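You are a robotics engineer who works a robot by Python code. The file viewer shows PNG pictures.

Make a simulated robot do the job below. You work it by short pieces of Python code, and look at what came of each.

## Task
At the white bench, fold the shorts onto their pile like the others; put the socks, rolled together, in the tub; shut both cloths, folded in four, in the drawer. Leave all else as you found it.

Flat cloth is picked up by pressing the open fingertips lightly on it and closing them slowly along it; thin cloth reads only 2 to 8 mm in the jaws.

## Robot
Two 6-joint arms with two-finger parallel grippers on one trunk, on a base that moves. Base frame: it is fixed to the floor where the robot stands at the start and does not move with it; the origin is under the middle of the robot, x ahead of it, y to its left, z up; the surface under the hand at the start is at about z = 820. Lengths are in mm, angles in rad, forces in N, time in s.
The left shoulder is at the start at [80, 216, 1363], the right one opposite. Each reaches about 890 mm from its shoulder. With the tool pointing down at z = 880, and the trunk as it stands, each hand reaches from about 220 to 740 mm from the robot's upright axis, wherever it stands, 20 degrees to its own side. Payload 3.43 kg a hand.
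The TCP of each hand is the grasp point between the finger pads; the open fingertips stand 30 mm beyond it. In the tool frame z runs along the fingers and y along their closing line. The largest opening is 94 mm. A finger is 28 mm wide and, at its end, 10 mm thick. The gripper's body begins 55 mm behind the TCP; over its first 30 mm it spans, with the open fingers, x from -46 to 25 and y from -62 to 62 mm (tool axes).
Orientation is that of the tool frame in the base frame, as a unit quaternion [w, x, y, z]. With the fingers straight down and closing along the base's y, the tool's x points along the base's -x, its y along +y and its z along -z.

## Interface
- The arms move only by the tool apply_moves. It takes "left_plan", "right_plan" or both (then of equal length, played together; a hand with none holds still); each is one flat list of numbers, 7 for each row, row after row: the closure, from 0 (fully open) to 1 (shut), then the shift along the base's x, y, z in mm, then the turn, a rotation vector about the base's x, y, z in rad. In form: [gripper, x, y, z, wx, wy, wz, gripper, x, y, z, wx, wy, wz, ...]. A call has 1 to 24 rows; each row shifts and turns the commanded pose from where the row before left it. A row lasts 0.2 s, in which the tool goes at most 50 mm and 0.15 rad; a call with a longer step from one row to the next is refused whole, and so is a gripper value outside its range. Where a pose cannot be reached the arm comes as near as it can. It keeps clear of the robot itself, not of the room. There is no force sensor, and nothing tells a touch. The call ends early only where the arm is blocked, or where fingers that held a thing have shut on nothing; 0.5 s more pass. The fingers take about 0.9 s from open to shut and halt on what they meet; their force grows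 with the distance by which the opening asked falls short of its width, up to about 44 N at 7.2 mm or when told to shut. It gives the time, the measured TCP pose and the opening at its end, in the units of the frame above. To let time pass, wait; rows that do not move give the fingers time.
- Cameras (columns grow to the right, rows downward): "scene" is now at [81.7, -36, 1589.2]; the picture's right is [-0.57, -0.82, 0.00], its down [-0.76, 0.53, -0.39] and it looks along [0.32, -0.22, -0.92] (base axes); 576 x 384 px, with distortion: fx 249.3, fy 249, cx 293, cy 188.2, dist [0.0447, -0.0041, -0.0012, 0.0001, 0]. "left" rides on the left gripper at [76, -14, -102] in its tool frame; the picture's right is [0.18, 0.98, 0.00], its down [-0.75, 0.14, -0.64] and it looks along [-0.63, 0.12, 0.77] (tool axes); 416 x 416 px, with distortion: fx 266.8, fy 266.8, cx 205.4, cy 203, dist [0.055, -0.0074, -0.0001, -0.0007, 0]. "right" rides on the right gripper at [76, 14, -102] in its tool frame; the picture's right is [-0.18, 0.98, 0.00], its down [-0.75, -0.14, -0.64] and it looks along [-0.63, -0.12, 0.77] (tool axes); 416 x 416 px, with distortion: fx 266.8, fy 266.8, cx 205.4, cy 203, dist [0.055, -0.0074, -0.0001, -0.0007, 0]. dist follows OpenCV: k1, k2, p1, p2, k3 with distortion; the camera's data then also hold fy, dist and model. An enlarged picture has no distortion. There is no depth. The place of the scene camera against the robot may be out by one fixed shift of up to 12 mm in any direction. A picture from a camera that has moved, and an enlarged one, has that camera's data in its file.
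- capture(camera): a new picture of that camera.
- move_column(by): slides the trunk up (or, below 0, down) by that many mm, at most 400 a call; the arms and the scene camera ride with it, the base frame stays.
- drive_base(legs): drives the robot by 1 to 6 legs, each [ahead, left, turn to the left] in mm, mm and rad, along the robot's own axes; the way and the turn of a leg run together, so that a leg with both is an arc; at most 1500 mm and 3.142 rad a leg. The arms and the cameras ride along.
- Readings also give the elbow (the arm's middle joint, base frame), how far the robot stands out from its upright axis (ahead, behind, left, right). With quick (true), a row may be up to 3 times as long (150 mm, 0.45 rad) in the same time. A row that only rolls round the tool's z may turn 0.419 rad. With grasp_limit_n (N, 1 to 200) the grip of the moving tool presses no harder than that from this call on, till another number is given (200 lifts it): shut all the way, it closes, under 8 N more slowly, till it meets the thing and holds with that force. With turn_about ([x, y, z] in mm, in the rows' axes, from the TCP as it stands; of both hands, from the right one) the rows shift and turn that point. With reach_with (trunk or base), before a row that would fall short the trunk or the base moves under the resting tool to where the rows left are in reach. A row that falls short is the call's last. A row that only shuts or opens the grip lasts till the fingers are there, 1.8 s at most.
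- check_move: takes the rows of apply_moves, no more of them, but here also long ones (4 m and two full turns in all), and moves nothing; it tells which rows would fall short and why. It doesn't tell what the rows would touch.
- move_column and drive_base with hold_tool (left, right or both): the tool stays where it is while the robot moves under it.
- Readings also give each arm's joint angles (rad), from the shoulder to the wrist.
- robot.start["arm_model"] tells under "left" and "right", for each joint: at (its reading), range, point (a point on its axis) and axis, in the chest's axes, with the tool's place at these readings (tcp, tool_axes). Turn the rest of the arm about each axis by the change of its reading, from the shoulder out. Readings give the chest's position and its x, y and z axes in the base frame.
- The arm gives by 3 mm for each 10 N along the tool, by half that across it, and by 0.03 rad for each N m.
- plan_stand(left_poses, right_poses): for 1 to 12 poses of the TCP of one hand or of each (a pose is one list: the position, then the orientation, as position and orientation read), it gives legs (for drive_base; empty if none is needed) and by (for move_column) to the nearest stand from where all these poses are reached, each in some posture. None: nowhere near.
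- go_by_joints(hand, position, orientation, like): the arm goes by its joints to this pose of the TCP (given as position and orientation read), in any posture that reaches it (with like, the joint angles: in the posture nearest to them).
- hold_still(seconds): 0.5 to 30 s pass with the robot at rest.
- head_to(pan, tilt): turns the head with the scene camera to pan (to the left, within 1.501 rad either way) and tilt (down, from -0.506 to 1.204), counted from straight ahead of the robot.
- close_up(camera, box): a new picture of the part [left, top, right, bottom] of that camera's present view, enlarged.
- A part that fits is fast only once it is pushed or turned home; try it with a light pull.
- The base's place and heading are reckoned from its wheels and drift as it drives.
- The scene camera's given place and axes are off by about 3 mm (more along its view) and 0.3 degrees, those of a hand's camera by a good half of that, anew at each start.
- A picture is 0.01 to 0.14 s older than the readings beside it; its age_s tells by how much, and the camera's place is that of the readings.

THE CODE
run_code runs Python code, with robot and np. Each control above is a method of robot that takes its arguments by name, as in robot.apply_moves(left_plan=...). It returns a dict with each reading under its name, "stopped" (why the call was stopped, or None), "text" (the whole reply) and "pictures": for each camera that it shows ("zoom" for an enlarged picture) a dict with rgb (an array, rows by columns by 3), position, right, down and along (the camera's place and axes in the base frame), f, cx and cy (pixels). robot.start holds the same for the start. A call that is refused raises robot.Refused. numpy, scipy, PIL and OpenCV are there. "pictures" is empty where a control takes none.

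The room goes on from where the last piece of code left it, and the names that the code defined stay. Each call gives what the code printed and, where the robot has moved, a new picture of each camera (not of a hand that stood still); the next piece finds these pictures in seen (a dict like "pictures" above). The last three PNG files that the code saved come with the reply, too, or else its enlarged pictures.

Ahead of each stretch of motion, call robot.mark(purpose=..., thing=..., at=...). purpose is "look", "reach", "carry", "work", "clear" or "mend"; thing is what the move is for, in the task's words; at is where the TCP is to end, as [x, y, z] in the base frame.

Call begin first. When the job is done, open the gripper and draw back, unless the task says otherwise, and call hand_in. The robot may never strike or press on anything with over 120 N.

Request:
begin()

```text
The code runs in /workdir/runs/start0.
time: 0.0
left_position: [523.4, -32.9, 953.7]
left_orientation: [0.0, 0.0, 1.0, 0.0]
left_finger_gap: 94.1
left_joint angles: [-0.511, 0.492, 0.0, 1.508, 0.0, -1.998, 0.511]
left_elbow: [258.0, 116.0, 1061.0]
right_position: [362.6, -492.2, 901.3]
right_orientation: [0.0, 0.001, 1.0, 0.0]
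right_finger_gap: 94.1
right_joint angles: [0.775, 0.148, 0.0, 1.845, 0.0, -1.995, -0.773]
right_elbow: [145.0, -279.0, 1010.0]
trunk travel left (down, up): [-694.0, 146.0]
robot x, y, heading: [1.0, -0.1, -0.0]
stands out: [580.0, 330.0, 310.0, 550.0]
chest position: [0.3, -0.2, 1362.4]
chest axes: [[1.0, 0.0, -0.0002], [0.0, 1.0, 0.0001], [0.0002, -0.0001, 1.0]]
head pan, tilt: [-0.609, 1.173]
at 0 s; pictures: scene, right, left
```

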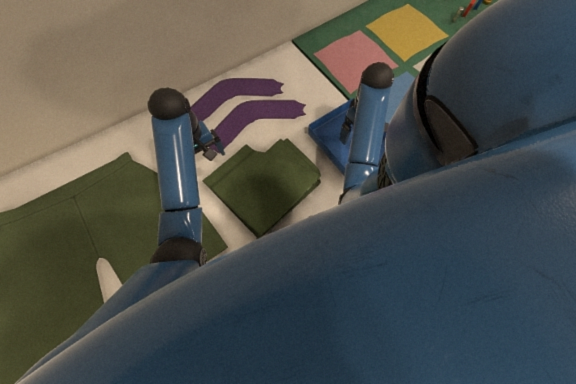

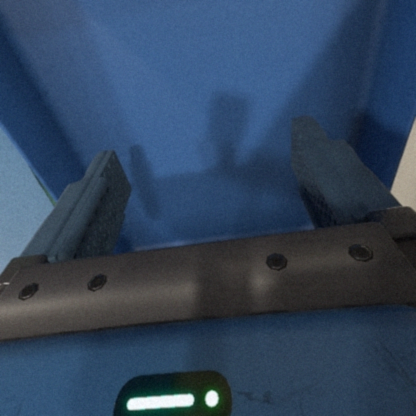

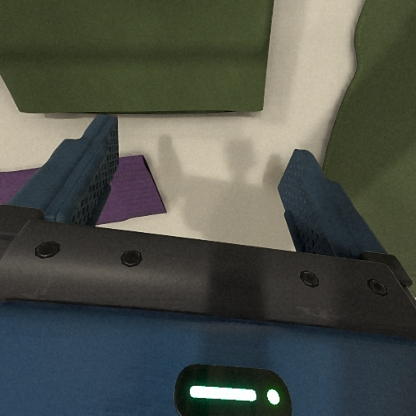

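```python
import json
for k,v in robot.start.items():
    if k!='pictures': print(k, v)
for k,p in robot.start['pictures'].items():
    print(k,{a:(b if a!='rgb' else b.shape) for a,b in p.items()})
print([m for m in dir(robot) if not m.startswith('_')])
import os; print(os.listdir('.'))
```

```text
stopped None
text time: 0.0
left_position: [523.4, -32.9, 953.7]
left_orientation: [0.0, 0.0, 1.0, 0.0]
left_finger_gap: 94.1
left_joint angles: [-0.511, 0.492, 0.0, 1.508, 0.0, -1.998, 0.511]
left_elbow: [258.0, 116.0, 1061.0]
right_position: [362.6, -492.2, 901.3]
right_orientation: [0.0, 0.001, 1.0, 0.0]
right_finger_gap: 94.1
right_joint angles: [0.775, 0.148, 0.0, 1.845, 0.0, -1.995, -0.773]
right_elbow: [145.0, -279.0, 1010.0]
trunk travel left (down, up): [-694.0, 146.0]
robot x, y, heading: [1.0, -0.1, -0.0]
stands out: [580.0, 330.0, 310.0, 550.0]
chest position: [0.3, -0.2, 1362.4]
chest axes: [[1.0, 0.0, -0.0002], [0.0, 1.0, 0.0001], [0.0002, -0.0001, 1.0]]
head pan, tilt: [-0.609, 1.173]
time 0.0
left_position [523.4, -32.9, 953.7]
left_orientation [0.0, 0.0, 1.0, 0.0]
left_finger_gap 94.1
left_joint angles [-0.511, 0.492, 0.0, 1.508, 0.0, -1.998, 0.511]
left_elbow [258.0, 116.0, 1061.0]
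right_position [362.6, -492.2, 901.3]
right_orientation [0.0, 0.001, 1.0, 0.0]
right_finger_gap 94.1
right_joint angles [0.775, 0.148, 0.0, 1.845, 0.0, -1.995, -0.773]
right_elbow [145.0, -279.0, 1010.0]
trunk travel left (down, up) [-694.0, 146.0]
robot x, y, heading [1.0, -0.1, -0.0]
stands out [580.0, 330.0, 310.0, 550.0]
chest position [0.3, -0.2, 1362.4]
chest axes [[1.0, 0.0, -0.0002], [0.0, 1.0, 0.0001], [0.0002, -0.0001, 1.0]]
head pan, tilt [-0.609, 1.173]
arm_model {'left': {'at': [-0.51086, 0.49148, 0.0, 1.50849, 0.0, -1.99893, 0.51103], 'range': [[-1.8675, 1.8675], [-1.15192, 2.16421], [0.0, 0.0], [0.03491, 2.56563], [-2.86234, 2.86234], [-2.00713, 2.00713], [-3.00197, 3.00197]], 'point': [[79.7, 215.8, 102.1], [79.7, 215.8, 0.2], [124.5, 190.7, -95.6], [257.5, 116.1, -301.8], [351.5, 63.4, -293.2], [522.7, -32.6, -203.2], [522.8, -32.6, -273.2]], 'axis': [[-0.0002, 0.0001, 1.0], [-0.489, -0.8723, 0.0], [0.0, 0.0, 0.0], [-0.489, -0.8723, 0.0], [-0.7931, 0.4446, -0.4164], [-0.489, -0.8723, -0.0001], [-0.0011, 0.0005, 1.0]], 'slides': [False, False, False, False, False, False, False], 'tcp': [523.0, -32.7, -408.2], 'tool_axes': [[-1.0, -0.0002, -0.0011], [-0.0002, 1.0, -0.0005], [0.0011, -0.0005, -1.0]]}, 'right': {'at': [0.77458, 0.14923, 0.0, 1.84569, -0.00017, -1.99439, -0.77353], 'range': [[-1.8675, 1.8675], [-1.15192, 2.16421], [0.0, 0.0], [0.03491, 2.56563], [-2.86234, 2.86234], [-2.00713, 2.00713], [-3.00197, 3.00197]], 'point': [[79.7, -215.5, 102.1], [79.7, -215.5, 0.3], [91.3, -226.8, -107.3], [144.4, -278.8, -352.6], [221.5, -354.2, -344.5], [362.2, -491.9, -255.7], [362.2, -491.9, -325.7]], 'axis': [[0.0002, -0.0001, -1.0], [-0.6995, -0.7147, -0.0001], [0.0, 0.0, 0.0], [-0.6995, -0.7147, -0.0001], [0.6513, -0.6375, 0.4116], [-0.6995, -0.7146, 0.0002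], [0.0003, -0.0006, -1.0]], 'slides': [False, False, False, False, False, False, False], 'tcp': [362.2, -492.0, -460.7], 'tool_axes': [[-1.0, 0.0012, -0.0004], [0.0012, 1.0, -0.0006], [0.0003, -0.0006, -1.0]]}}
scene {'position': array([  81.7,  -36. , 1589.2]), 'right': array([-0.5718, -0.8204,  0.    ]), 'down': array([-0.7565,  0.5272, -0.3869]), 'along': array([ 0.3174, -0.2213, -0.9221]), 'f': 249.3, 'cx': 293.0, 'cy': 188.2, 'fy': 249.0, 'dist': array([ 0.0447, -0.0041, -0.0012,  0.0001,  0.    ]), 'model': 'radial', 'age_s': 0.033, 'rgb': (384, 576, 3)}
right {'position': array([ 286. , -477.9, 1003.4]), 'right': array([1.854e-01, 9.827e-01, 4.000e-04]), 'down': array([ 0.7531, -0.1424,  0.6423]), 'along': array([ 0.6312, -0.1187, -0.7664]), 'f': 266.8, 'cx': 205.4, 'cy': 203.0, 'fy': 266.8, 'dist': array([ 0.055 , -0.0074, -0.0001, -0.0007,  0.    ]), 'model': 'radial', 'age_s': 0.043, 'rgb': (416, 416, 3)}
left {'position': array([ 446.2,  -47. , 1056.4]), 'right': array([-1.841e-01,  9.829e-01,  1.000e-04]), 'down': array([0.7528, 0.1409, 0.643 ]), 'along': array([ 0.632 ,  0.1184, -0.7659]), 'f': 266.8, 'cx': 205.4, 'cy': 203.0, 'fy': 266.8, 'dist': array([ 0.055 , -0.0074, -0.0001, -0.0007,  0.    ]), 'model': 'radial', 'age_s': 0.02, 'rgb': (416, 416, 3)}
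['Refused', 'start']
['now.json', '.link', '.new', '.mark', '.shown', 'printed.txt', 'pics']
at 0 s; pictures: none, as the robot has not moved
```

```python
import cv2, numpy as np
from PIL import Image
def save(p,name,scale=2):
    im=Image.fromarray(p['rgb'] if isinstance(p,dict) else p)
    if scale!=1: im=im.resize((int(im.width*scale),int(im.height*scale)),Image.LANCZOS)
    im.save(name)
def ray(p,u,v):
    K=np.array([[p['f'],0,p['cx']],[0,p.get('fy',p['f']),p['cy']],[0,0,1.]])
    d=p.get('dist',None)
    if d is None: d=np.zeros(5)
    x,y=cv2.undistortPoints(np.array([[[u,v]]],float),K,np.array(d,float))[0,0]
    r=x*np.array(p['right'])+y*np.array(p['down'])+np.array(p['along'])
    return np.array(p['position'],float), r/np.linalg.norm(r)
def hit(p,u,v,z=820):
    o,r=ray(p,u,v); return o+r*(z-o[2])/r[2]
def proj(p,P):
    P=np.atleast_2d(np.array(P,float))-np.array(p['position'])
    c=np.stack([P@np.array(p['right']),P@np.array(p['down']),P@np.array(p['along'])],1)
    x=c[:,0]/c[:,2]; y=c[:,1]/c[:,2]
    d=p.get('dist',None)
    if d is not None:
        k1,k2,p1,p2,k3=d; r2=x*x+y*y; f=1+k1*r2+k2*r2*r2+k3*r2**3
        x,y=x*f+2*p1*x*y+p2*(r2+2*x*x), y*f+p1*(r2+2*y*y)+2*p2*x*y
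    out=np.stack([p['f']*x+p['cx'],p.get('fy',p['f'])*y+p['cy']],1)
    out[c[:,2]<=1]=-1e4
    return out
def ortho(p,x0,x1,y0,y1,z=820,s=1.0,grid=100):
    # image: up = +x, left = +y
    xs=np.arange(x1,x0,-1/s); ys=np.arange(y1,y0,-1/s)
    X,Y=np.meshgrid(xs,ys,indexing='ij')
    uv=proj(p,np.stack([X.ravel(),Y.ravel(),np.full(X.size,z)],1)).astype(np.float32)
    im=cv2.remap(p['rgb'],uv[:,0].reshape(X.shape),uv[:,1].reshape(X.shape),cv2.INTER_CUBIC)
    im=np.ascontiguousarray(im)
    if grid:
        ov=im.copy()
        for x in np.arange(np.ceil(x0/grid)*grid,x1+1,grid):
            r=int(round((x1-x)*s)); cv2.line(ov,(0,r),(im.shape[1],r),(255,255,0),1)
        for y in np.arange(np.ceil(y0/grid)*grid,y1+1,grid):
            c=int(round((y1-y)*s)); cv2.line(ov,(c,0),(c,im.shape[0]),(255,255,0),1)
        im=cv2.addWeighted(im,0.75,ov,0.25,0)
        for x in np.arange(np.ceil(x0/grid)*grid,x1+1,grid):
            r=int(round((x1-x)*s)); cv2.putText(im,str(int(x)),(2,r-2),0,0.4,(255,0,0),1)
        for y in np.arange(np.ceil(y0/grid)*grid,y1+1,grid):
            c=int(round((y1-y)*s)); cv2.putText(im,str(int(y)),(c+2,12),0,0.4,(255,0,0),1)
    return im
S0=robot.start['pictures']
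robot.mark(purpose="look",thing="the white bench",at=[523,-33,954])
r=robot.head_to(pan=0.35,tilt=0.95)
print(r['text'])
A=robot.capture(camera='scene')['pictures']['scene']
save(A,'a.png')
```

```text
time: 1.6
left_position: [523.4, -32.9, 953.7]
left_orientation: [0.0, 0.0, 1.0, 0.0]
left_finger_gap: 94.1
left_joint angles: [-0.511, 0.492, 0.0, 1.508, 0.0, -1.998, 0.511]
left_elbow: [258.0, 116.0, 1061.0]
right_position: [362.6, -492.2, 901.3]
right_orientation: [0.0, 0.001, 1.0, 0.0]
right_finger_gap: 94.1
right_joint angles: [0.775, 0.148, 0.0, 1.847, 0.0, -1.995, -0.773]
right_elbow: [145.0, -279.0, 1010.0]
trunk travel left (down, up): [-694.0, 146.0]
robot x, y, heading: [1.0, -0.1, -0.0]
stands out: [580.0, 330.0, 310.0, 550.0]
chest position: [0.3, -0.1, 1362.4]
chest axes: [[1.0, 0.0, -0.0002], [0.0, 1.0, 0.0001], [0.0002, -0.0001, 1.0]]
head pan, tilt: [0.351, 0.949]
at 2 s; pictures: scene, a.png
```

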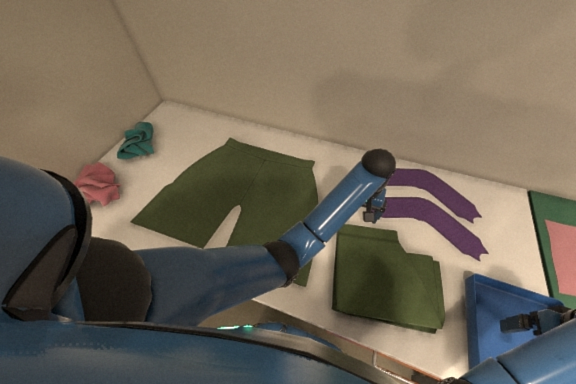

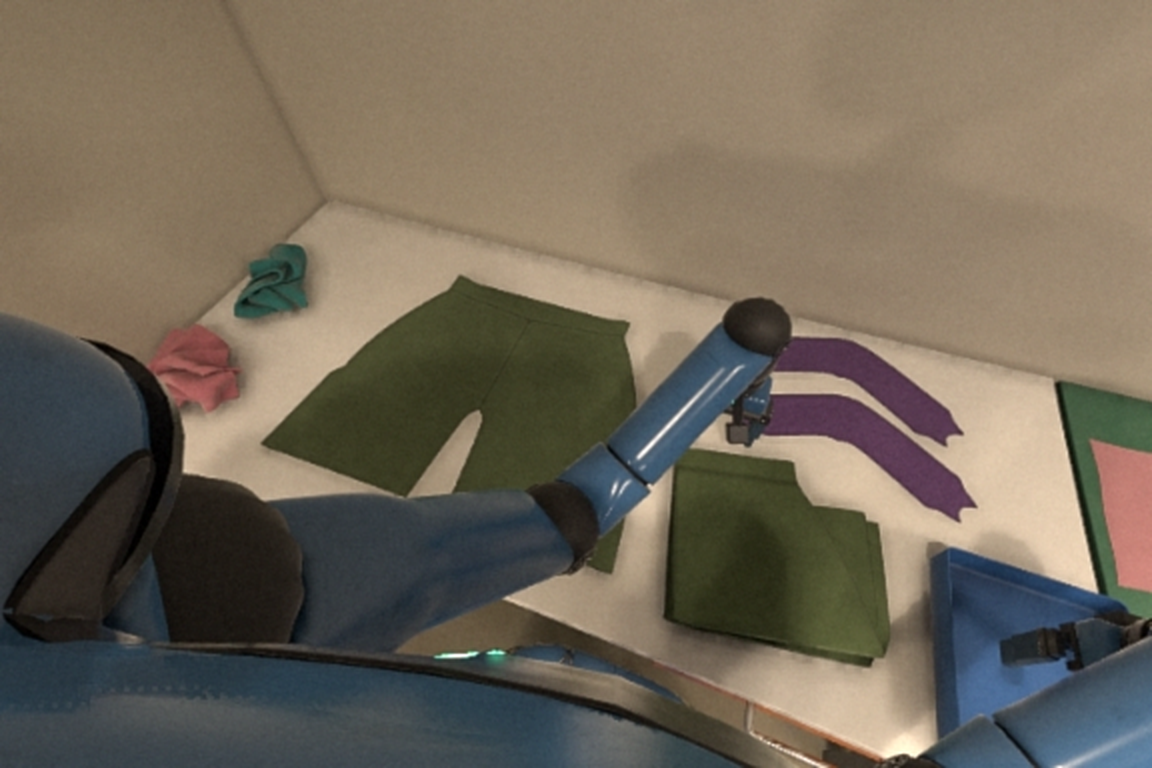

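```python
save(ortho(A,100,900,-700,1000,s=0.8),'a.png',1)
save(ortho(S0['scene'],0,900,-1200,500,s=0.8),'b.png',1)
z=robot.close_up(camera='scene',box=[320,205,460,345])['pictures']['zoom']
save(z,'c.png',1.5); print(z['rgb'].shape)
```

```text
(384, 576, 3)
at 2 s; pictures: a.png, b.png, c.png
```

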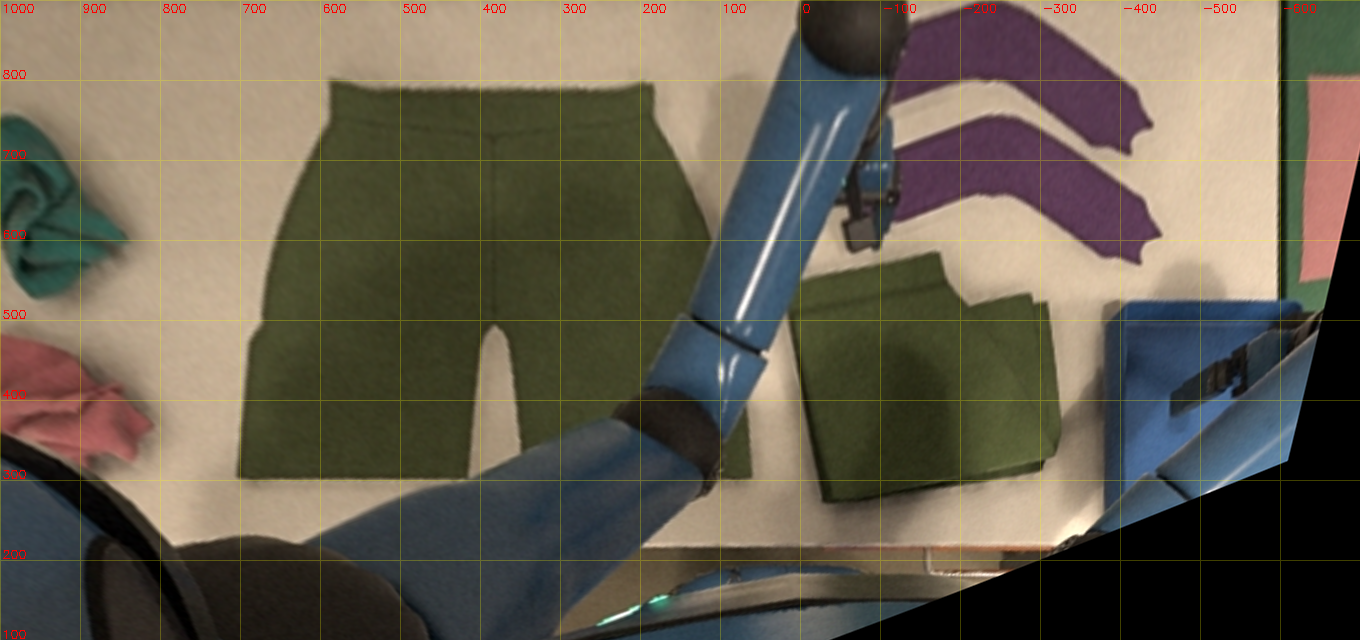

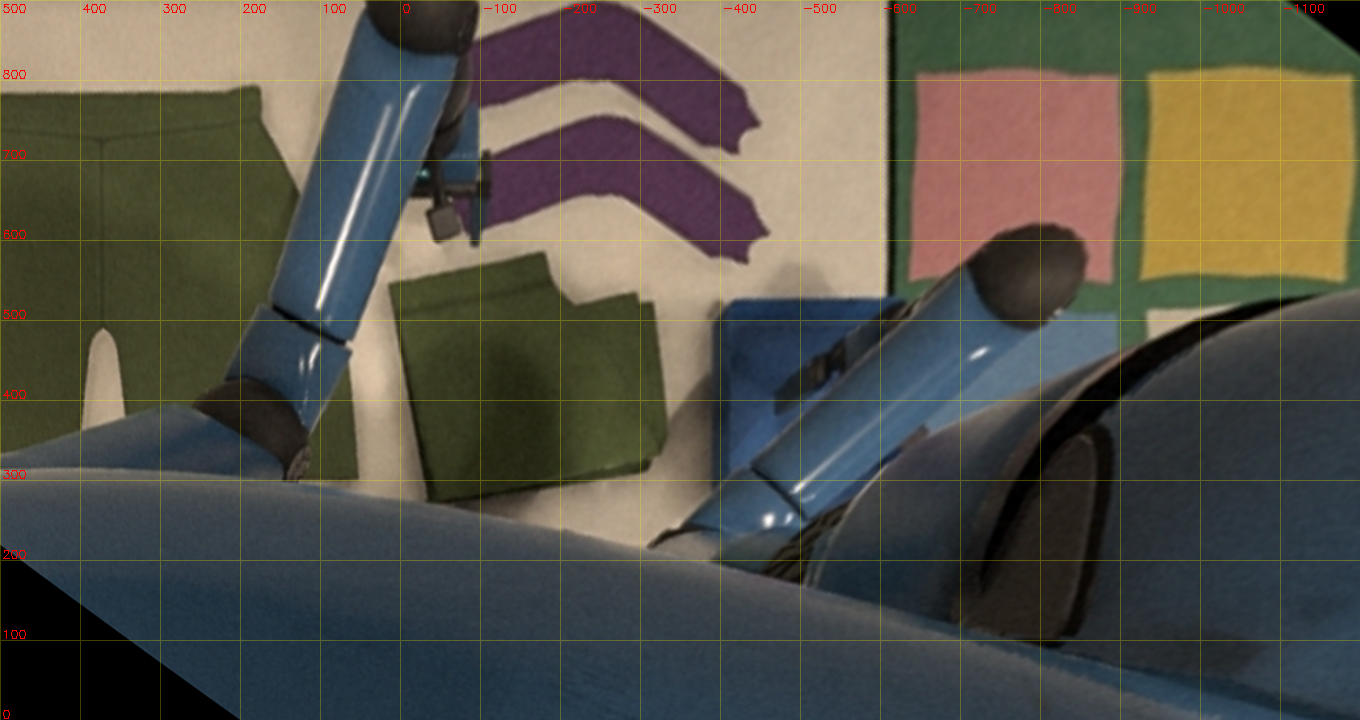

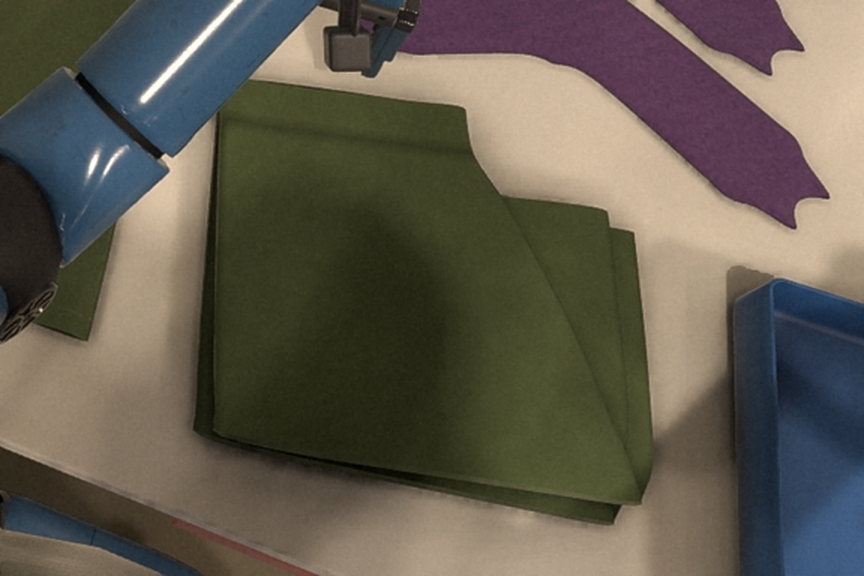

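```python
import time; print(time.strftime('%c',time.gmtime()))
def cu(cam,box,name=None,scale=1.5):
    z=robot.close_up(camera=cam,box=box)['pictures']['zoom']
    if name: save(z,name,scale)
    return z
z1=cu('scene',[55,105,205,215],'a.png')
z2=cu('scene',[200,290,470,384],'b.png')
z3=cu('scene',[370,150,576,320],'c.png')
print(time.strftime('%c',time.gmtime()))
```

```text
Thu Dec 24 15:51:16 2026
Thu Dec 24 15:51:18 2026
at 2 s; pictures: a.png, b.png, c.png
```

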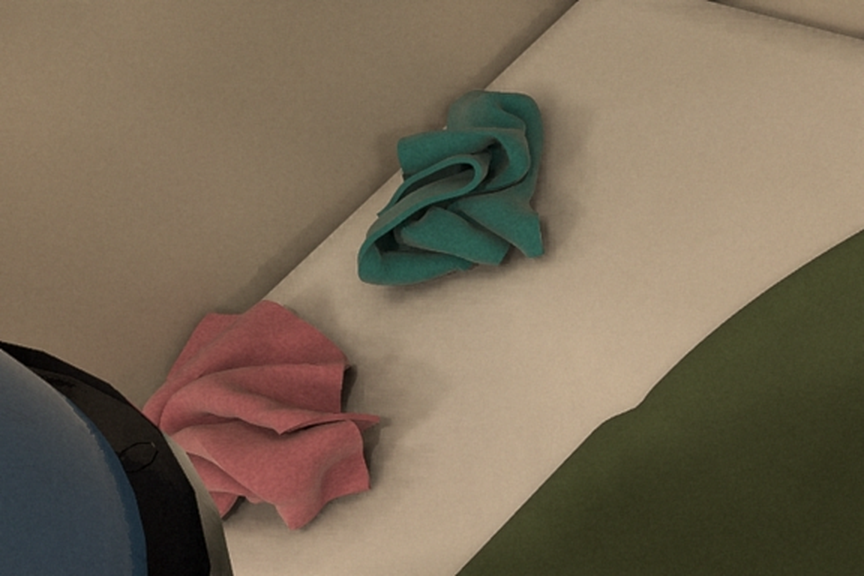

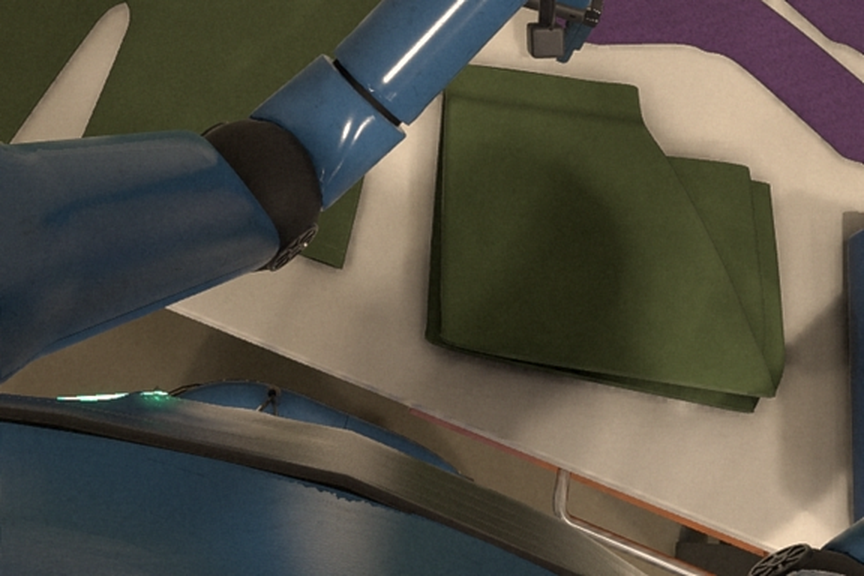

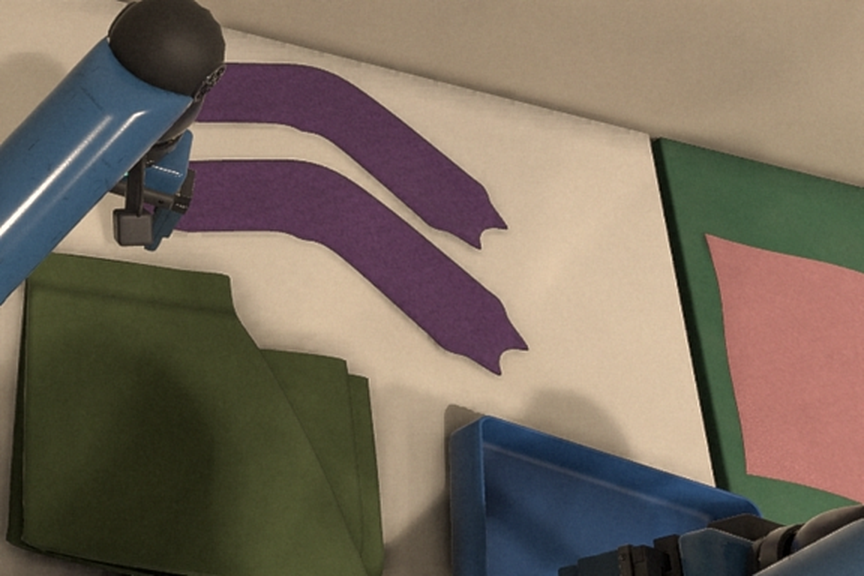

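```python
robot.mark(purpose="look",thing="the room left of the white bench",at=[523,-33,954])
r=robot.head_to(pan=1.0,tilt=0.8)
B=robot.capture(camera='scene')['pictures']['scene']
save(B,'a.png')
save(ortho(B,0,1000,0,1300,s=0.9),'b.png',1)
print(B['position'],A['position'])
```

```text
[  78.6   74.7 1618. ] [ 105.2   27.2 1605.1]
at 3 s; pictures: scene, a.png, b.png
```

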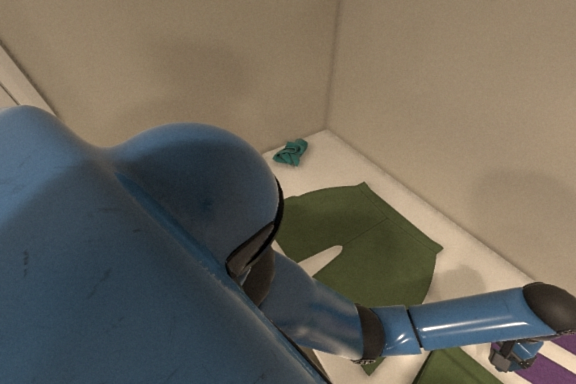

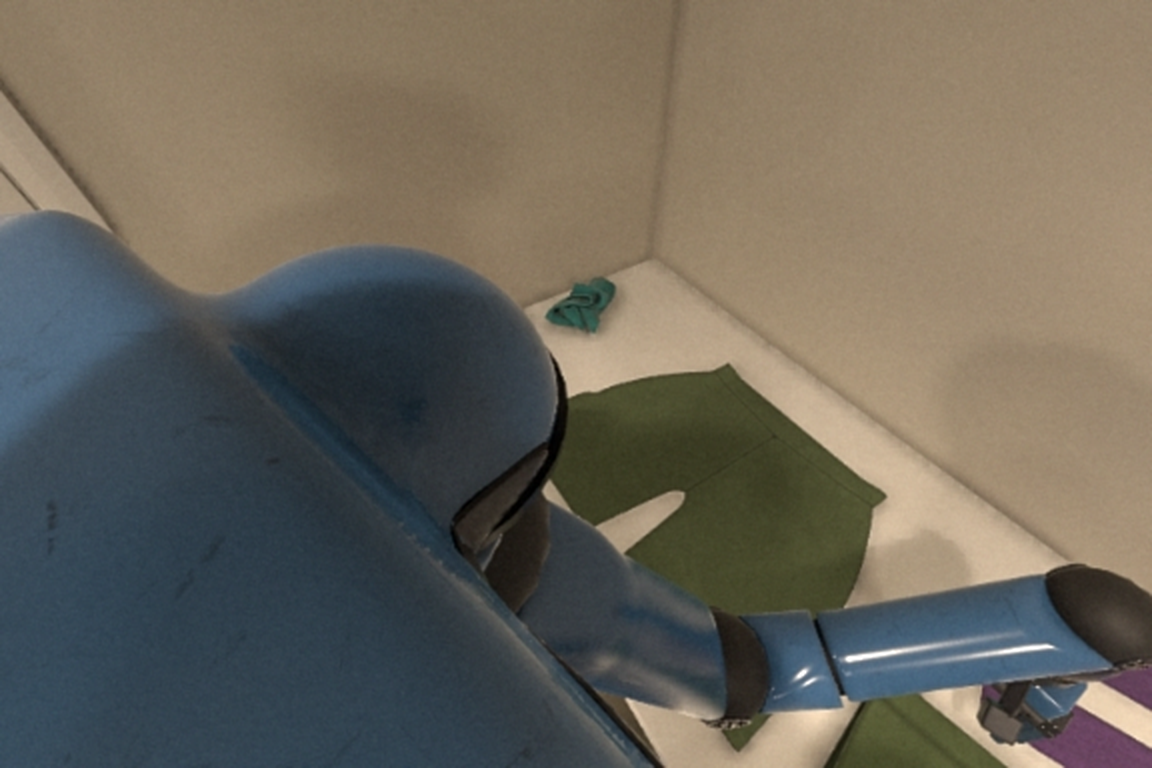

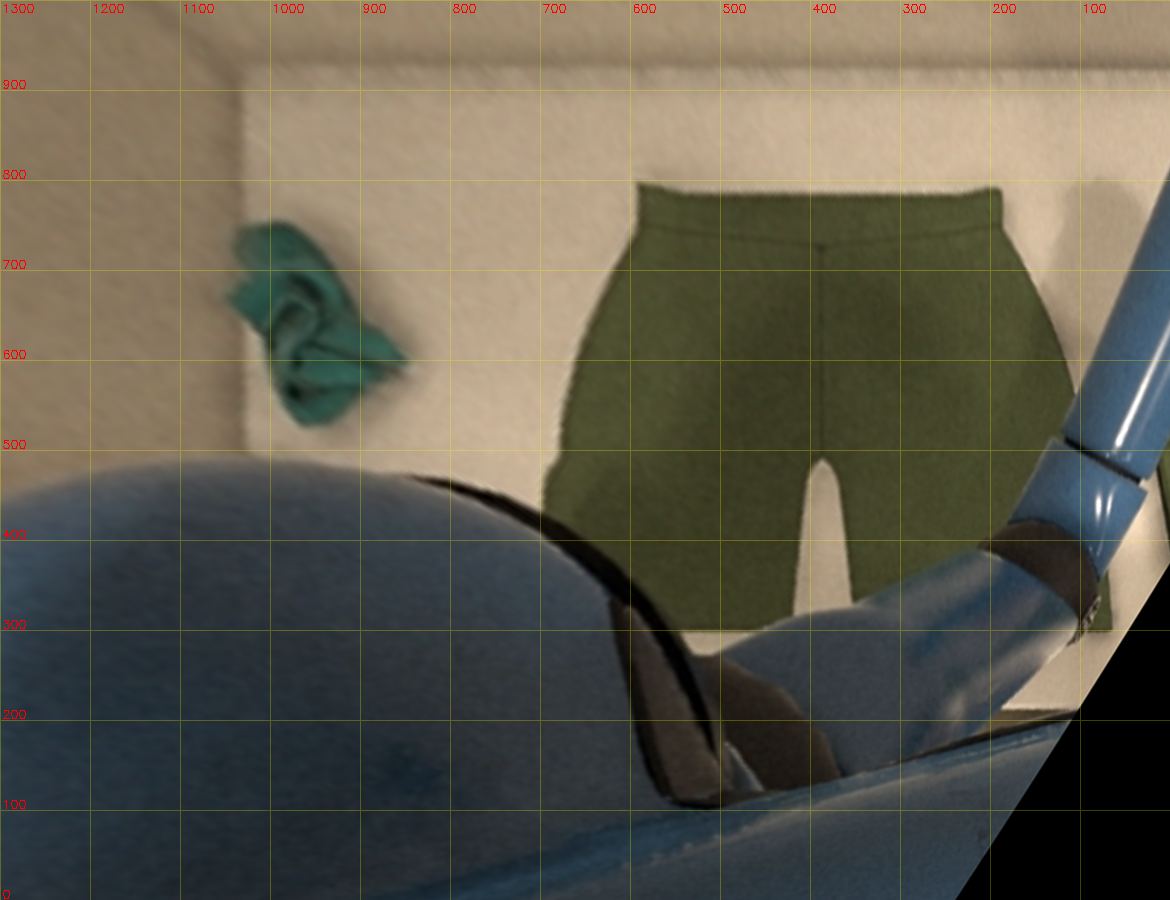

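```python
from scipy.spatial.transform import Rotation as Rot, Slerp
from scipy.optimize import least_squares
AM=robot.start['arm_model']
def fk(h,q):
    m=AM[h]; R=np.eye(3); t=np.zeros(3); pts=[]
    for i in range(7):
        p=np.array(m['point'][i]); pts.append(R@p+t)
        a=np.array(m['axis'][i])
        if np.linalg.norm(a)<.5: continue
        Ri=Rot.from_rotvec(a/np.linalg.norm(a)*(q[i]-m['at'][i])).as_matrix()
        t=R@(p-Ri@p)+t; R=R@Ri
    return R@np.array(m['tcp'])+t, R@np.array(m['tool_axes']).T, np.array(pts)
IDX=[0,1,3,4,5,6]
def ik(h,P,R,chest,q0=None,head=0.0):
    # chest: [x,y,z]; heading head
    m=AM[h]; Rc=Rot.from_rotvec([0,0,head]).as_matrix()
    Pl=Rc.T@(np.array(P)-np.array(chest)); Rl=Rc.T@R
    lo=np.array([m['range'][i][0] for i in IDX]); hi=np.array([m['range'][i][1] for i in IDX])
    if q0 is None: q0=[0,0.6,0,1.2,0,-1.6,0]
    x0=np.clip(np.array(q0)[IDX],lo+1e-3,hi-1e-3)
    def f(x):
        q=np.zeros(7); q[IDX]=x; p,r,_=fk(h,q)
        return np.r_[p-Pl,200*Rot.from_matrix(r@Rl.T).as_rotvec()]
    s=least_squares(f,x0,bounds=(lo,hi),xtol=1e-6,ftol=1e-6,max_nfev=40)
    q=np.zeros(7); q[IDX]=s.x
    pts=fk(h,q)[2]@Rc.T+np.array(chest)
    return q,np.linalg.norm(s.fun),pts
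R0=np.diag([-1.,1,-1])
def ori(yaw=0,fwd=0,left=0):
    # degrees. yaw about vertical; then lean so that the fingers point forward(+x) / left(+y)
    return Rot.from_rotvec(np.radians([left,-fwd,0])).as_matrix()@Rot.from_rotvec([0,0,np.radians(yaw)]).as_matrix()@R0
def oriy(yaw=0,tilt=0):
    # lean about the closing line (fingers point to the yawed forward), then yaw
    return Rot.from_rotvec([0,0,np.radians(yaw)]).as_matrix()@Rot.from_rotvec([0,-np.radians(tilt),0]).as_matrix()@R0
def q2R(q): return Rot.from_quat([q[1],q[2],q[3],q[0]]).as_matrix()
def R2q(R):
    q=Rot.from_matrix(R).as_quat(); return [float(q[3]),float(q[0]),float(q[1]),float(q[2])]
print(ori(0,20,0)[:,2],ori(0,0,20)[:,2])
def tri(obs):
    M=np.zeros((3,3)); b=np.zeros(3)
    for p,u,v in obs:
        o,r=ray(p,u,v); Q=np.eye(3)-np.outer(r,r); M+=Q; b+=Q@o
    X=np.linalg.solve(M,b)
    return X,[float(np.linalg.norm(np.cross(X-ray(p,u,v)[0],ray(p,u,v)[1]))) for p,u,v in obs]
zl=cu('left',[0,0,416,260],'a.png',2); print(zl['rgb'].shape)
zr=cu('right',[0,0,416,416],'b.png',2)
save(ortho(S0['left'],350,800,-300,250,s=2),'c.png',1)
```

```text
[ 0.34202014  0.         -0.93969262] [ 0.          0.34202014 -0.93969262]
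(416, 416, 3)
at 3 s; pictures: a.png, b.png, c.png
```

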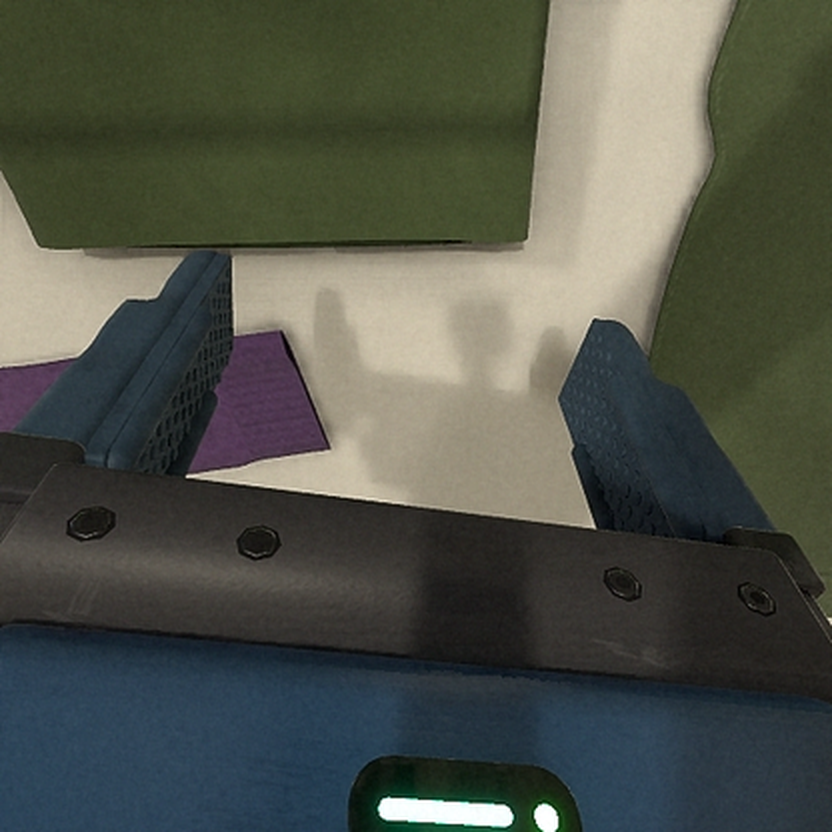

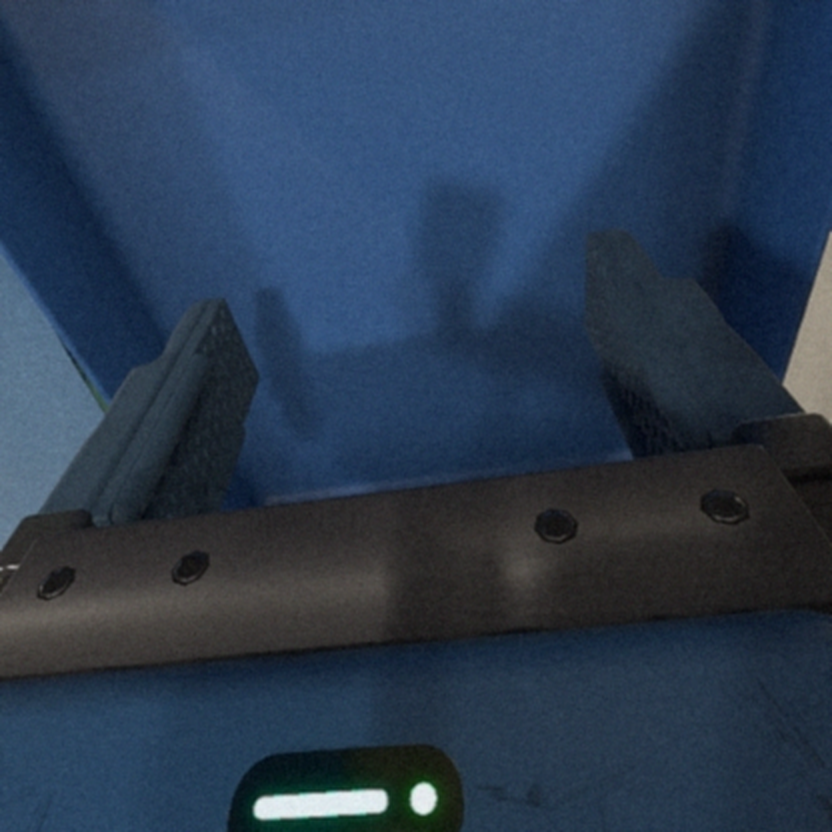

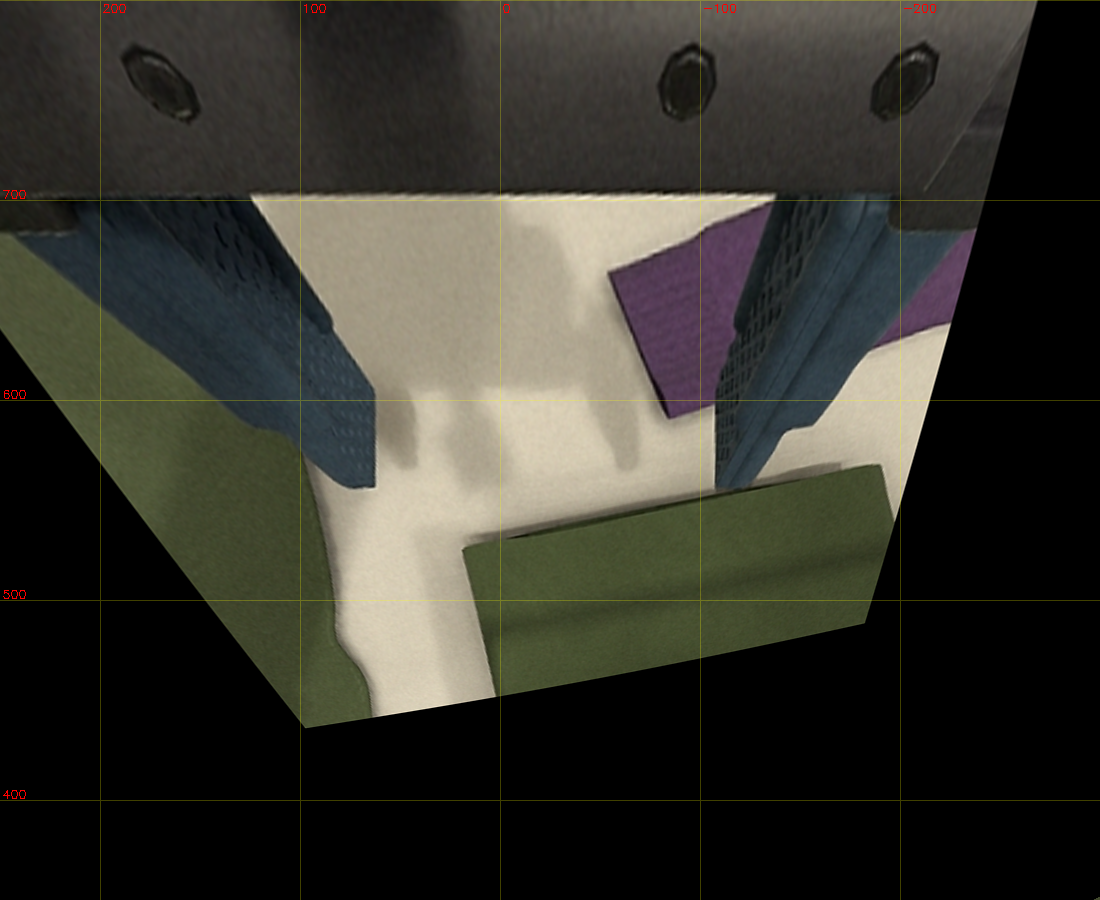

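```python
def segd(p1,q1,p2,q2):
    t=np.linspace(0,1,12)[:,None]
    a=p1+(q1-p1)*t; b=p2+(q2-p2)*t
    return np.linalg.norm(a[:,None]-b[None],axis=2).min()
def caps(h,P,R,pts):
    P=np.array(P,float); s=-14 if h=='left' else 14
    return [(pts[1],pts[3],60),(pts[3],pts[5],45),(pts[5],P-R[:,2]*90,45),
            (P+R@[-10,-45,-70],P+R@[-10,45,-70],35),(P+R@[76,s,-105],P+R@[30,0,-130],28),(P+R@[0,0,-55],P+R@[0,0,22],18)]
def clear(cl,cr):
    return min(segd(a[0],a[1],b[0],b[1])-a[2]-b[2] for a in cl for b in cr)
def mintilt(h,tip,chest,yaw=0,head=0):
    for t in range(0,61,5):
        R=oriy(yaw,t); P=np.array(tip)-30*R[:,2]
        q,e,pts=ik(h,P,R,chest,head=head)
        if e<0.5 and q[3]>0.25: return t,q,pts,P,R
    return None
for H in (1300,1250,1200):
  for Ry in (450,520,600):
    a=mintilt('left',[305,685,820],[0,Ry,H]); b=mintilt('right',[765,570,820],[0,Ry,H])
    print('start',H,Ry,a and (a[0],a[1].round(2)),b and (b[0],b[1].round(2)), a and b and round(clear(caps('left',a[3],a[4],a[2]),caps('right',b[3],b[4],b[2]))))
  for Ry in (100,200,300,400):
    a=mintilt('left',[305,80,830],[0,Ry,H]); b=mintilt('right',[765,195,830],[0,Ry,H])
    print('end  ',H,Ry,a and (a[0],a[1].round(2)),b and (b[0],b[1].round(2)), a and b and round(clear(caps('left',a[3],a[4],a[2]),caps('right',b[3],b[4],b[2]))))
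```

```text
start 1300 450 (5, array([ 0.09, -0.37,  0.  ,  2.39,  0.01, -1.94, -0.09])) None None
start 1300 520 (5, array([-0.24, -0.35,  0.  ,  2.38, -0.02, -1.94,  0.23])) (35, array([-0.45,  0.88,  0.  ,  0.53, -0.33, -0.88,  0.59])) 157
start 1300 600 (5, array([-0.57, -0.26,  0.  ,  2.31, -0.05, -1.98,  0.55])) (20, array([-0.3 ,  1.06,  0.  ,  0.26, -0.12, -0.99,  0.35])) 149
end   1300 100 (10, array([-0.91, -0.09,  0.  ,  2.18, -0.15, -1.98,  0.84])) (40, array([-0.53,  0.97,  0.  ,  0.34, -0.49, -0.75,  0.79])) 11
end   1300 200 (5, array([-1.02,  0.16,  0.  ,  1.89, -0.08, -2.01,  0.99])) (25, array([-0.34,  0.91,  0.  ,  0.57, -0.16, -1.07,  0.39])) -18
end   1300 300 (0, array([-1.09,  0.42,  0.  ,  1.52,  0.  , -1.94,  1.09])) (15, array([-0.18,  0.99,  0.  ,  0.45, -0.05, -1.19,  0.19])) 11
end   1300 400 (0, array([-1.17,  0.7 ,  0.  ,  1.04,  0.  , -1.74,  1.17])) (15, array([-0.02,  0.91,  0.  ,  0.62, -0.  , -1.27,  0.02])) 1
start 1250 450 (45, array([ 0.32, -0.89,  0.  ,  2.55,  0.28, -0.93, -0.4 ])) (40, array([-0.56,  0.97,  0.  ,  0.47, -0.46, -0.88,  0.75])) 221
start 1250 520 (45, array([-0.71, -0.83,  0.  ,  2.54, -0.54, -1.13,  0.8 ])) (25, array([-0.43,  1.03,  0.  ,  0.46, -0.2 , -1.1 ,  0.48])) 218
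start 1250 600 (15, array([-0.67, -0.29,  0.  ,  2.49, -0.18, -1.98,  0.58])) (15, array([-0.29,  1.1 ,  0.  ,  0.35, -0.08, -1.21,  0.31])) 157
end   1250 100 (25, array([-1.08, -0.13,  0.  ,  2.33, -0.41, -1.95,  0.88])) (30, array([-0.5 ,  1.08,  0.  ,  0.35, -0.29, -0.99,  0.61])) 55
end   1250 200 (25, array([-1.21,  0.11,  0.  ,  2.06, -0.44, -1.97,  0.99])) (20, array([-0.33,  0.98,  0.  ,  0.61, -0.12, -1.27,  0.35])) 18
end   1250 300 (15, array([-1.21,  0.39,  0.  ,  1.71, -0.27, -1.99,  1.09])) (10, array([-0.17,  1.1 ,  0.  ,  0.42, -0.03, -1.34,  0.17])) 21
end   1250 400 (0, array([-1.17,  0.72,  0.  ,  1.16,  0.  , -1.88,  1.17])) (10, array([-0.02,  1.01,  0.  ,  0.6 , -0.  , -1.43,  0.02])) -5
start 1200 450 None (30, array([-0.53,  1.15,  0.  ,  0.34, -0.3 , -1.05,  0.63])) None
start 1200 520 (60, array([-1.16, -0.91,  0.  ,  2.56, -0.99, -1.26,  1.29])) (20, array([-0.41,  1.13,  0.  ,  0.45, -0.14, -1.25,  0.44])) 233
start 1200 600 (50, array([-1.24, -0.58,  0.  ,  2.57, -0.81, -1.6 ,  1.04])) (15, array([-0.29,  1.04,  0.  ,  0.63, -0.07, -1.43,  0.29])) 181
end   1200 100 (35, array([-1.2 , -0.12,  0.  ,  2.43, -0.62, -1.98,  0.85])) (25, array([-0.49,  1.16,  0.  ,  0.39, -0.22, -1.16,  0.54])) 71
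end   1200 200 (35, array([-1.31,  0.12,  0.  ,  2.15, -0.65, -2.  ,  0.94])) (15, array([-0.33,  1.1 ,  0.  ,  0.55, -0.08, -1.4 ,  0.33])) 33
end   1200 300 (30, array([-1.33,  0.38,  0.  ,  1.81, -0.56, -1.99,  1.04])) (10, array([-0.17,  1.06,  0.  ,  0.65, -0.03, -1.53,  0.17])) 8
end   1200 400 (0, array([-1.17,  0.76,  0.  ,  1.24,  0.  , -2.01,  1.17])) (5, array([-0.02,  1.15,  0.  ,  0.47, -0.  , -1.53,  0.02])) -6
at 3 s; pictures: none, as the robot has not moved
```

```python
from scipy.interpolate import CubicSpline, PchipInterpolator
ST={}; CMD={}; GR={'left':0.,'right':0.}
def upd(r,sync=True):
    ST.update({k:v for k,v in r.items() if k not in('pictures','text')})
    if sync:
        for h in('left','right'): CMD[h]=(np.array(r[h+'_position'],float),q2R(r[h+'_orientation']))
def show(r=None):
    r=r or ST
    print('t',r['time'],'stopped',r.get('stopped'),'base',r['robot x, y, heading'],'chest z',r['chest position'][2])
    for h in('left','right'):
        P=np.array(r[h+'_position']); R=q2R(r[h+'_orientation'])
        print(' ',h,P,'tip',(P+30*R[:,2]).round(1),'err',(P-CMD[h][0]).round(1),'rot err',round(float(np.linalg.norm(Rot.from_matrix(R@CMD[h][1].T).as_rotvec())),3),'gap',r[h+'_finger_gap'],'q',np.round(r[h+'_joint angles'],2))
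upd(r)
def g(mm): return float(np.clip(1-mm/94.,0,1))
def tcp(tip,R): return np.array(tip,float)-30*R[:,2]
def W(tip,R,gap=None): return (tcp(tip,R),R,gap)
def tip_of(h): return CMD[h][0]+30*CMD[h][1][:,2]
def curve(h,wps,start=None,ts=None):
    P0,R0_=start if start else CMD[h]
    Ps=[P0]; Rs=[R0_]; Gs=[GR[h]]
    for P,R,gp in wps:
        Ps.append(np.array(P,float)); Rs.append(Rs[-1] if R is None else R); Gs.append(Gs[-1] if gp is None else g(gp))
    tips=np.array([P+30*R[:,2] for P,R in zip(Ps,Rs)])
    d=[max(np.linalg.norm(Ps[i+1]-Ps[i]),np.linalg.norm(tips[i+1]-tips[i]),320*np.linalg.norm(Rot.from_matrix(Rs[i+1]@Rs[i].T).as_rotvec()),1.) for i in range(len(wps))]
    s=np.r_[0,np.cumsum(d)]; L=s[-1]; s=s/L
    if ts is not None: s=np.r_[0,ts]
    f=PchipInterpolator(s,tips); sl=Slerp(s,Rot.from_matrix(np.array(Rs)))
    def F(u):
        u=min(max(u,0),1); R=sl(u).as_matrix(); return f(u)-30*R[:,2],R,float(np.interp(u,s,Gs))
    return F,L
def ease(n,a=0.25):
    t=np.arange(1,n+1)/n
    v=1/(1-a)
    return np.where(t<a,v*t*t/(2*a),np.where(t>1-a,1-v*(1-t)**2/(2*a),v*(t-a/2)))
def mkposes(left=None,right=None,step=40,n=None,tl=None,tr=None,a=0.2):
    Fs={h:curve(h,w,ts=t) for h,w,t in(('left',left,tl),('right',right,tr)) if w}
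    n=n or max(1,int(np.ceil(max(L for _,L in Fs.values())/step/(1-a))))
    while True:
        us=ease(n,a); out={h:[F(u) for u in us] for h,(F,L) in Fs.items()}
        rows=torows(out)
        if all(np.linalg.norm(v[:,1:4],axis=1).max()<49.5 and np.linalg.norm(v[:,4:],axis=1).max()<0.148 for v in rows.values()): return out
        n+=1
def torows(poses):
    rows={}
    for h,ps in poses.items():
        P,R=CMD[h]; v=[]
        for P1,R1,gg in ps:
            v.append([gg,*(P1-P),*Rot.from_matrix(R1@R.T).as_rotvec()]); P,R=P1,R1
        rows[h]=np.array(v)
    return rows
def chk(poses,verbose=True):
    rows=torows(poses); n=len(next(iter(rows.values())))
    k=int(np.ceil(n/24)); kw={}
    for h,ps in poses.items():
        sub=ps[k-1::k]
        if (n%k): sub=sub+[ps[-1]]
        kw[h+'_plan']=[float(x) for x in torows({h:sub})[h].ravel()]
    r=robot.check_move(**kw)
    if verbose: print('check:',n,'rows;',r['text'][:600])
    return r
def play(poses,**kw):
    rows=torows(poses); n=len(next(iter(rows.values())))
    k=int(np.ceil(n/24)); cuts=np.linspace(0,n,k+1).round().astype(int)
    for i0,i1 in zip(cuts[:-1],cuts[1:]):
        r=robot.apply_moves(**{h+'_plan':[float(x) for x in v[i0:i1].ravel()] for h,v in rows.items()},**kw)
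        upd(r,False)
        for h,ps in poses.items(): CMD[h]=(ps[i1-1][0],ps[i1-1][1]); GR[h]=ps[i1-1][2]
        if r['stopped']:
            print('STOPPED:',r['stopped']); print(r['text']); upd(r); raise RuntimeError('stopped')
    return r
def go(left=None,right=None,step=40,n=None,tl=None,tr=None,a=0.2,**kw):
    return play(mkposes(left,right,step,n,tl,tr,a),**kw)
def sim(poses,chest=None,head=None,q=None,every=1,other=None):
    chest=chest if chest is not None else ST['chest position']; head=ST['robot x, y, heading'][2] if head is None else head
    q=q or {h:np.array(ST[h+'_joint angles']) for h in('left','right')}
    n=len(next(iter(poses.values()))); worst=0; mc=1e9; elb=1e9
    for i in range(n):
        c={}; es=[]
        for h in('left','right'):
            P,R=(poses[h][i][:2] if h in poses else CMD[h])
            q[h],e,pts=ik(h,P,R,chest,q[h],head); c[h]=caps(h,P,R,pts); es.append(round(e,1)); elb=min(elb,pts[3][2])
        cl=clear(c['left'],c['right']); worst=max(worst,*es); mc=min(mc,cl)
        if every and (i%every==0 or i==n-1): print(i,es,round(cl),q['left'][IDX].round(2),q['right'][IDX].round(2))
    print('worst ik err',worst,'min clearance',round(mc),'lowest elbow',round(elb))
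    return q
def cfg(l,r_,chest,head=0):
    c={};o=[]
    for h,w in(('left',l),('right',r_)):
        if w is None: continue
        q,e,pts=ik(h,w[0],w[1],chest,head=head); c[h]=caps(h,w[0],w[1],pts); o+= [h,round(e,1),q[IDX].round(2)]
    print(*o,'clear',round(clear(c['left'],c['right'])) if len(c)==2 else '')
for H in(1290,1320):
    print(H)
    cfg(W([305,680,820],ori(0,10)),W([765,568,820],ori(0,28)),[0,580,H])
    cfg(W([305,680,900],ori(0,30)),W([765,568,900],ori(0,28)),[0,580,H])
    for fw,lf in((45,0),(55,0),(45,-20)):
        cfg(W([305,545,1010],ori(0,fw,lf)),W([760,525,925],ori(0,28,10)),[0,580,H])
    cfg(W([305,200,950],ori(0,35,-10)),W([765,195,830],ori(0,25,25)),[0,290,H])
    cfg(W([305,85,830],ori(0,10,0)),W([600,0,950],ori(0,10,0)),[0,290,H])
    cfg(W([305,85,830],ori(0,10,0)),W([765,195,830],ori(0,25,25)),[0,290,H])
```

```text
1290
left 0.0 [-0.56 -0.32  2.38 -0.1  -1.91  0.52] right 0.0 [-0.34  0.84  0.7  -0.18 -1.08  0.39] clear 133
left 20.3 [-0.86 -0.4   2.57 -0.44 -1.82  0.69] right 0.0 [-0.34  0.83  0.97 -0.16 -1.33  0.34] clear 117
left 14.5 [-1.34 -0.01  2.53 -0.9  -2.01  0.71] right 0.0 [-0.21  0.75  1.19  0.07 -1.42  0.22] clear 9
left 0.0 [-1.44 -0.05  2.49 -1.06 -1.95  0.76] right 0.0 [-0.21  0.75  1.19  0.07 -1.42  0.22] clear 17
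left 32.9 [-1.3  -0.11  2.57 -0.73 -1.81  0.92] right 0.0 [-0.21  0.75  1.19  0.07 -1.42  0.22] clear 40
left 0.0 [-1.24  0.01  2.39 -0.55 -1.95  0.91] right 0.0 [-0.04  0.74  0.87  0.44 -1.17 -0.04] clear 16
left 0.0 [-1.16  0.34  1.67 -0.17 -1.93  1.09] right 22.1 [ 0.15  0.51  1.76  0.03 -2.01 -0.14] clear -65
left 0.0 [-1.16  0.34  1.67 -0.17 -1.93  1.09] right 0.0 [-0.04  0.74  0.87  0.44 -1.17 -0.04] clear -57
1320
left 0.0 [-0.56 -0.35  2.31 -0.09 -1.8   0.53] right 0.0 [-0.34  0.88  0.51 -0.19 -0.94  0.42] clear 142
left 0.0 [-0.82 -0.49  2.56 -0.38 -1.69  0.7 ] right 0.0 [-0.34  0.82  0.89 -0.17 -1.25  0.36] clear 129
left 2.5 [-1.34 -0.04  2.48 -0.87 -2.01  0.78] right 0.0 [-0.21  0.73  1.13  0.07 -1.35  0.21] clear 14
left 0.0 [-1.44 -0.12  2.43 -1.03 -1.89  0.87] right 0.0 [-0.21  0.73  1.13  0.07 -1.35  0.21] clear 24
left 18.6 [-1.27 -0.23  2.57 -0.66 -1.68  0.99] right 0.0 [-0.21  0.73  1.13  0.07 -1.35  0.21] clear 44
left 0.0 [-1.24 -0.05  2.34 -0.53 -1.85  0.97] right 0.0 [-0.04  0.76  0.74  0.46 -1.06 -0.1 ] clear 36
left 0.0 [-1.16  0.32  1.6  -0.17 -1.85  1.11] right 6.4 [ 0.15  0.5   1.71  0.03 -2.01 -0.14] clear -65
left 0.0 [-1.16  0.32  1.6  -0.17 -1.85  1.11] right 0.0 [-0.04  0.76  0.74  0.46 -1.06 -0.1 ] clear -29
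at 3 s; pictures: none, as the robot has not moved
```

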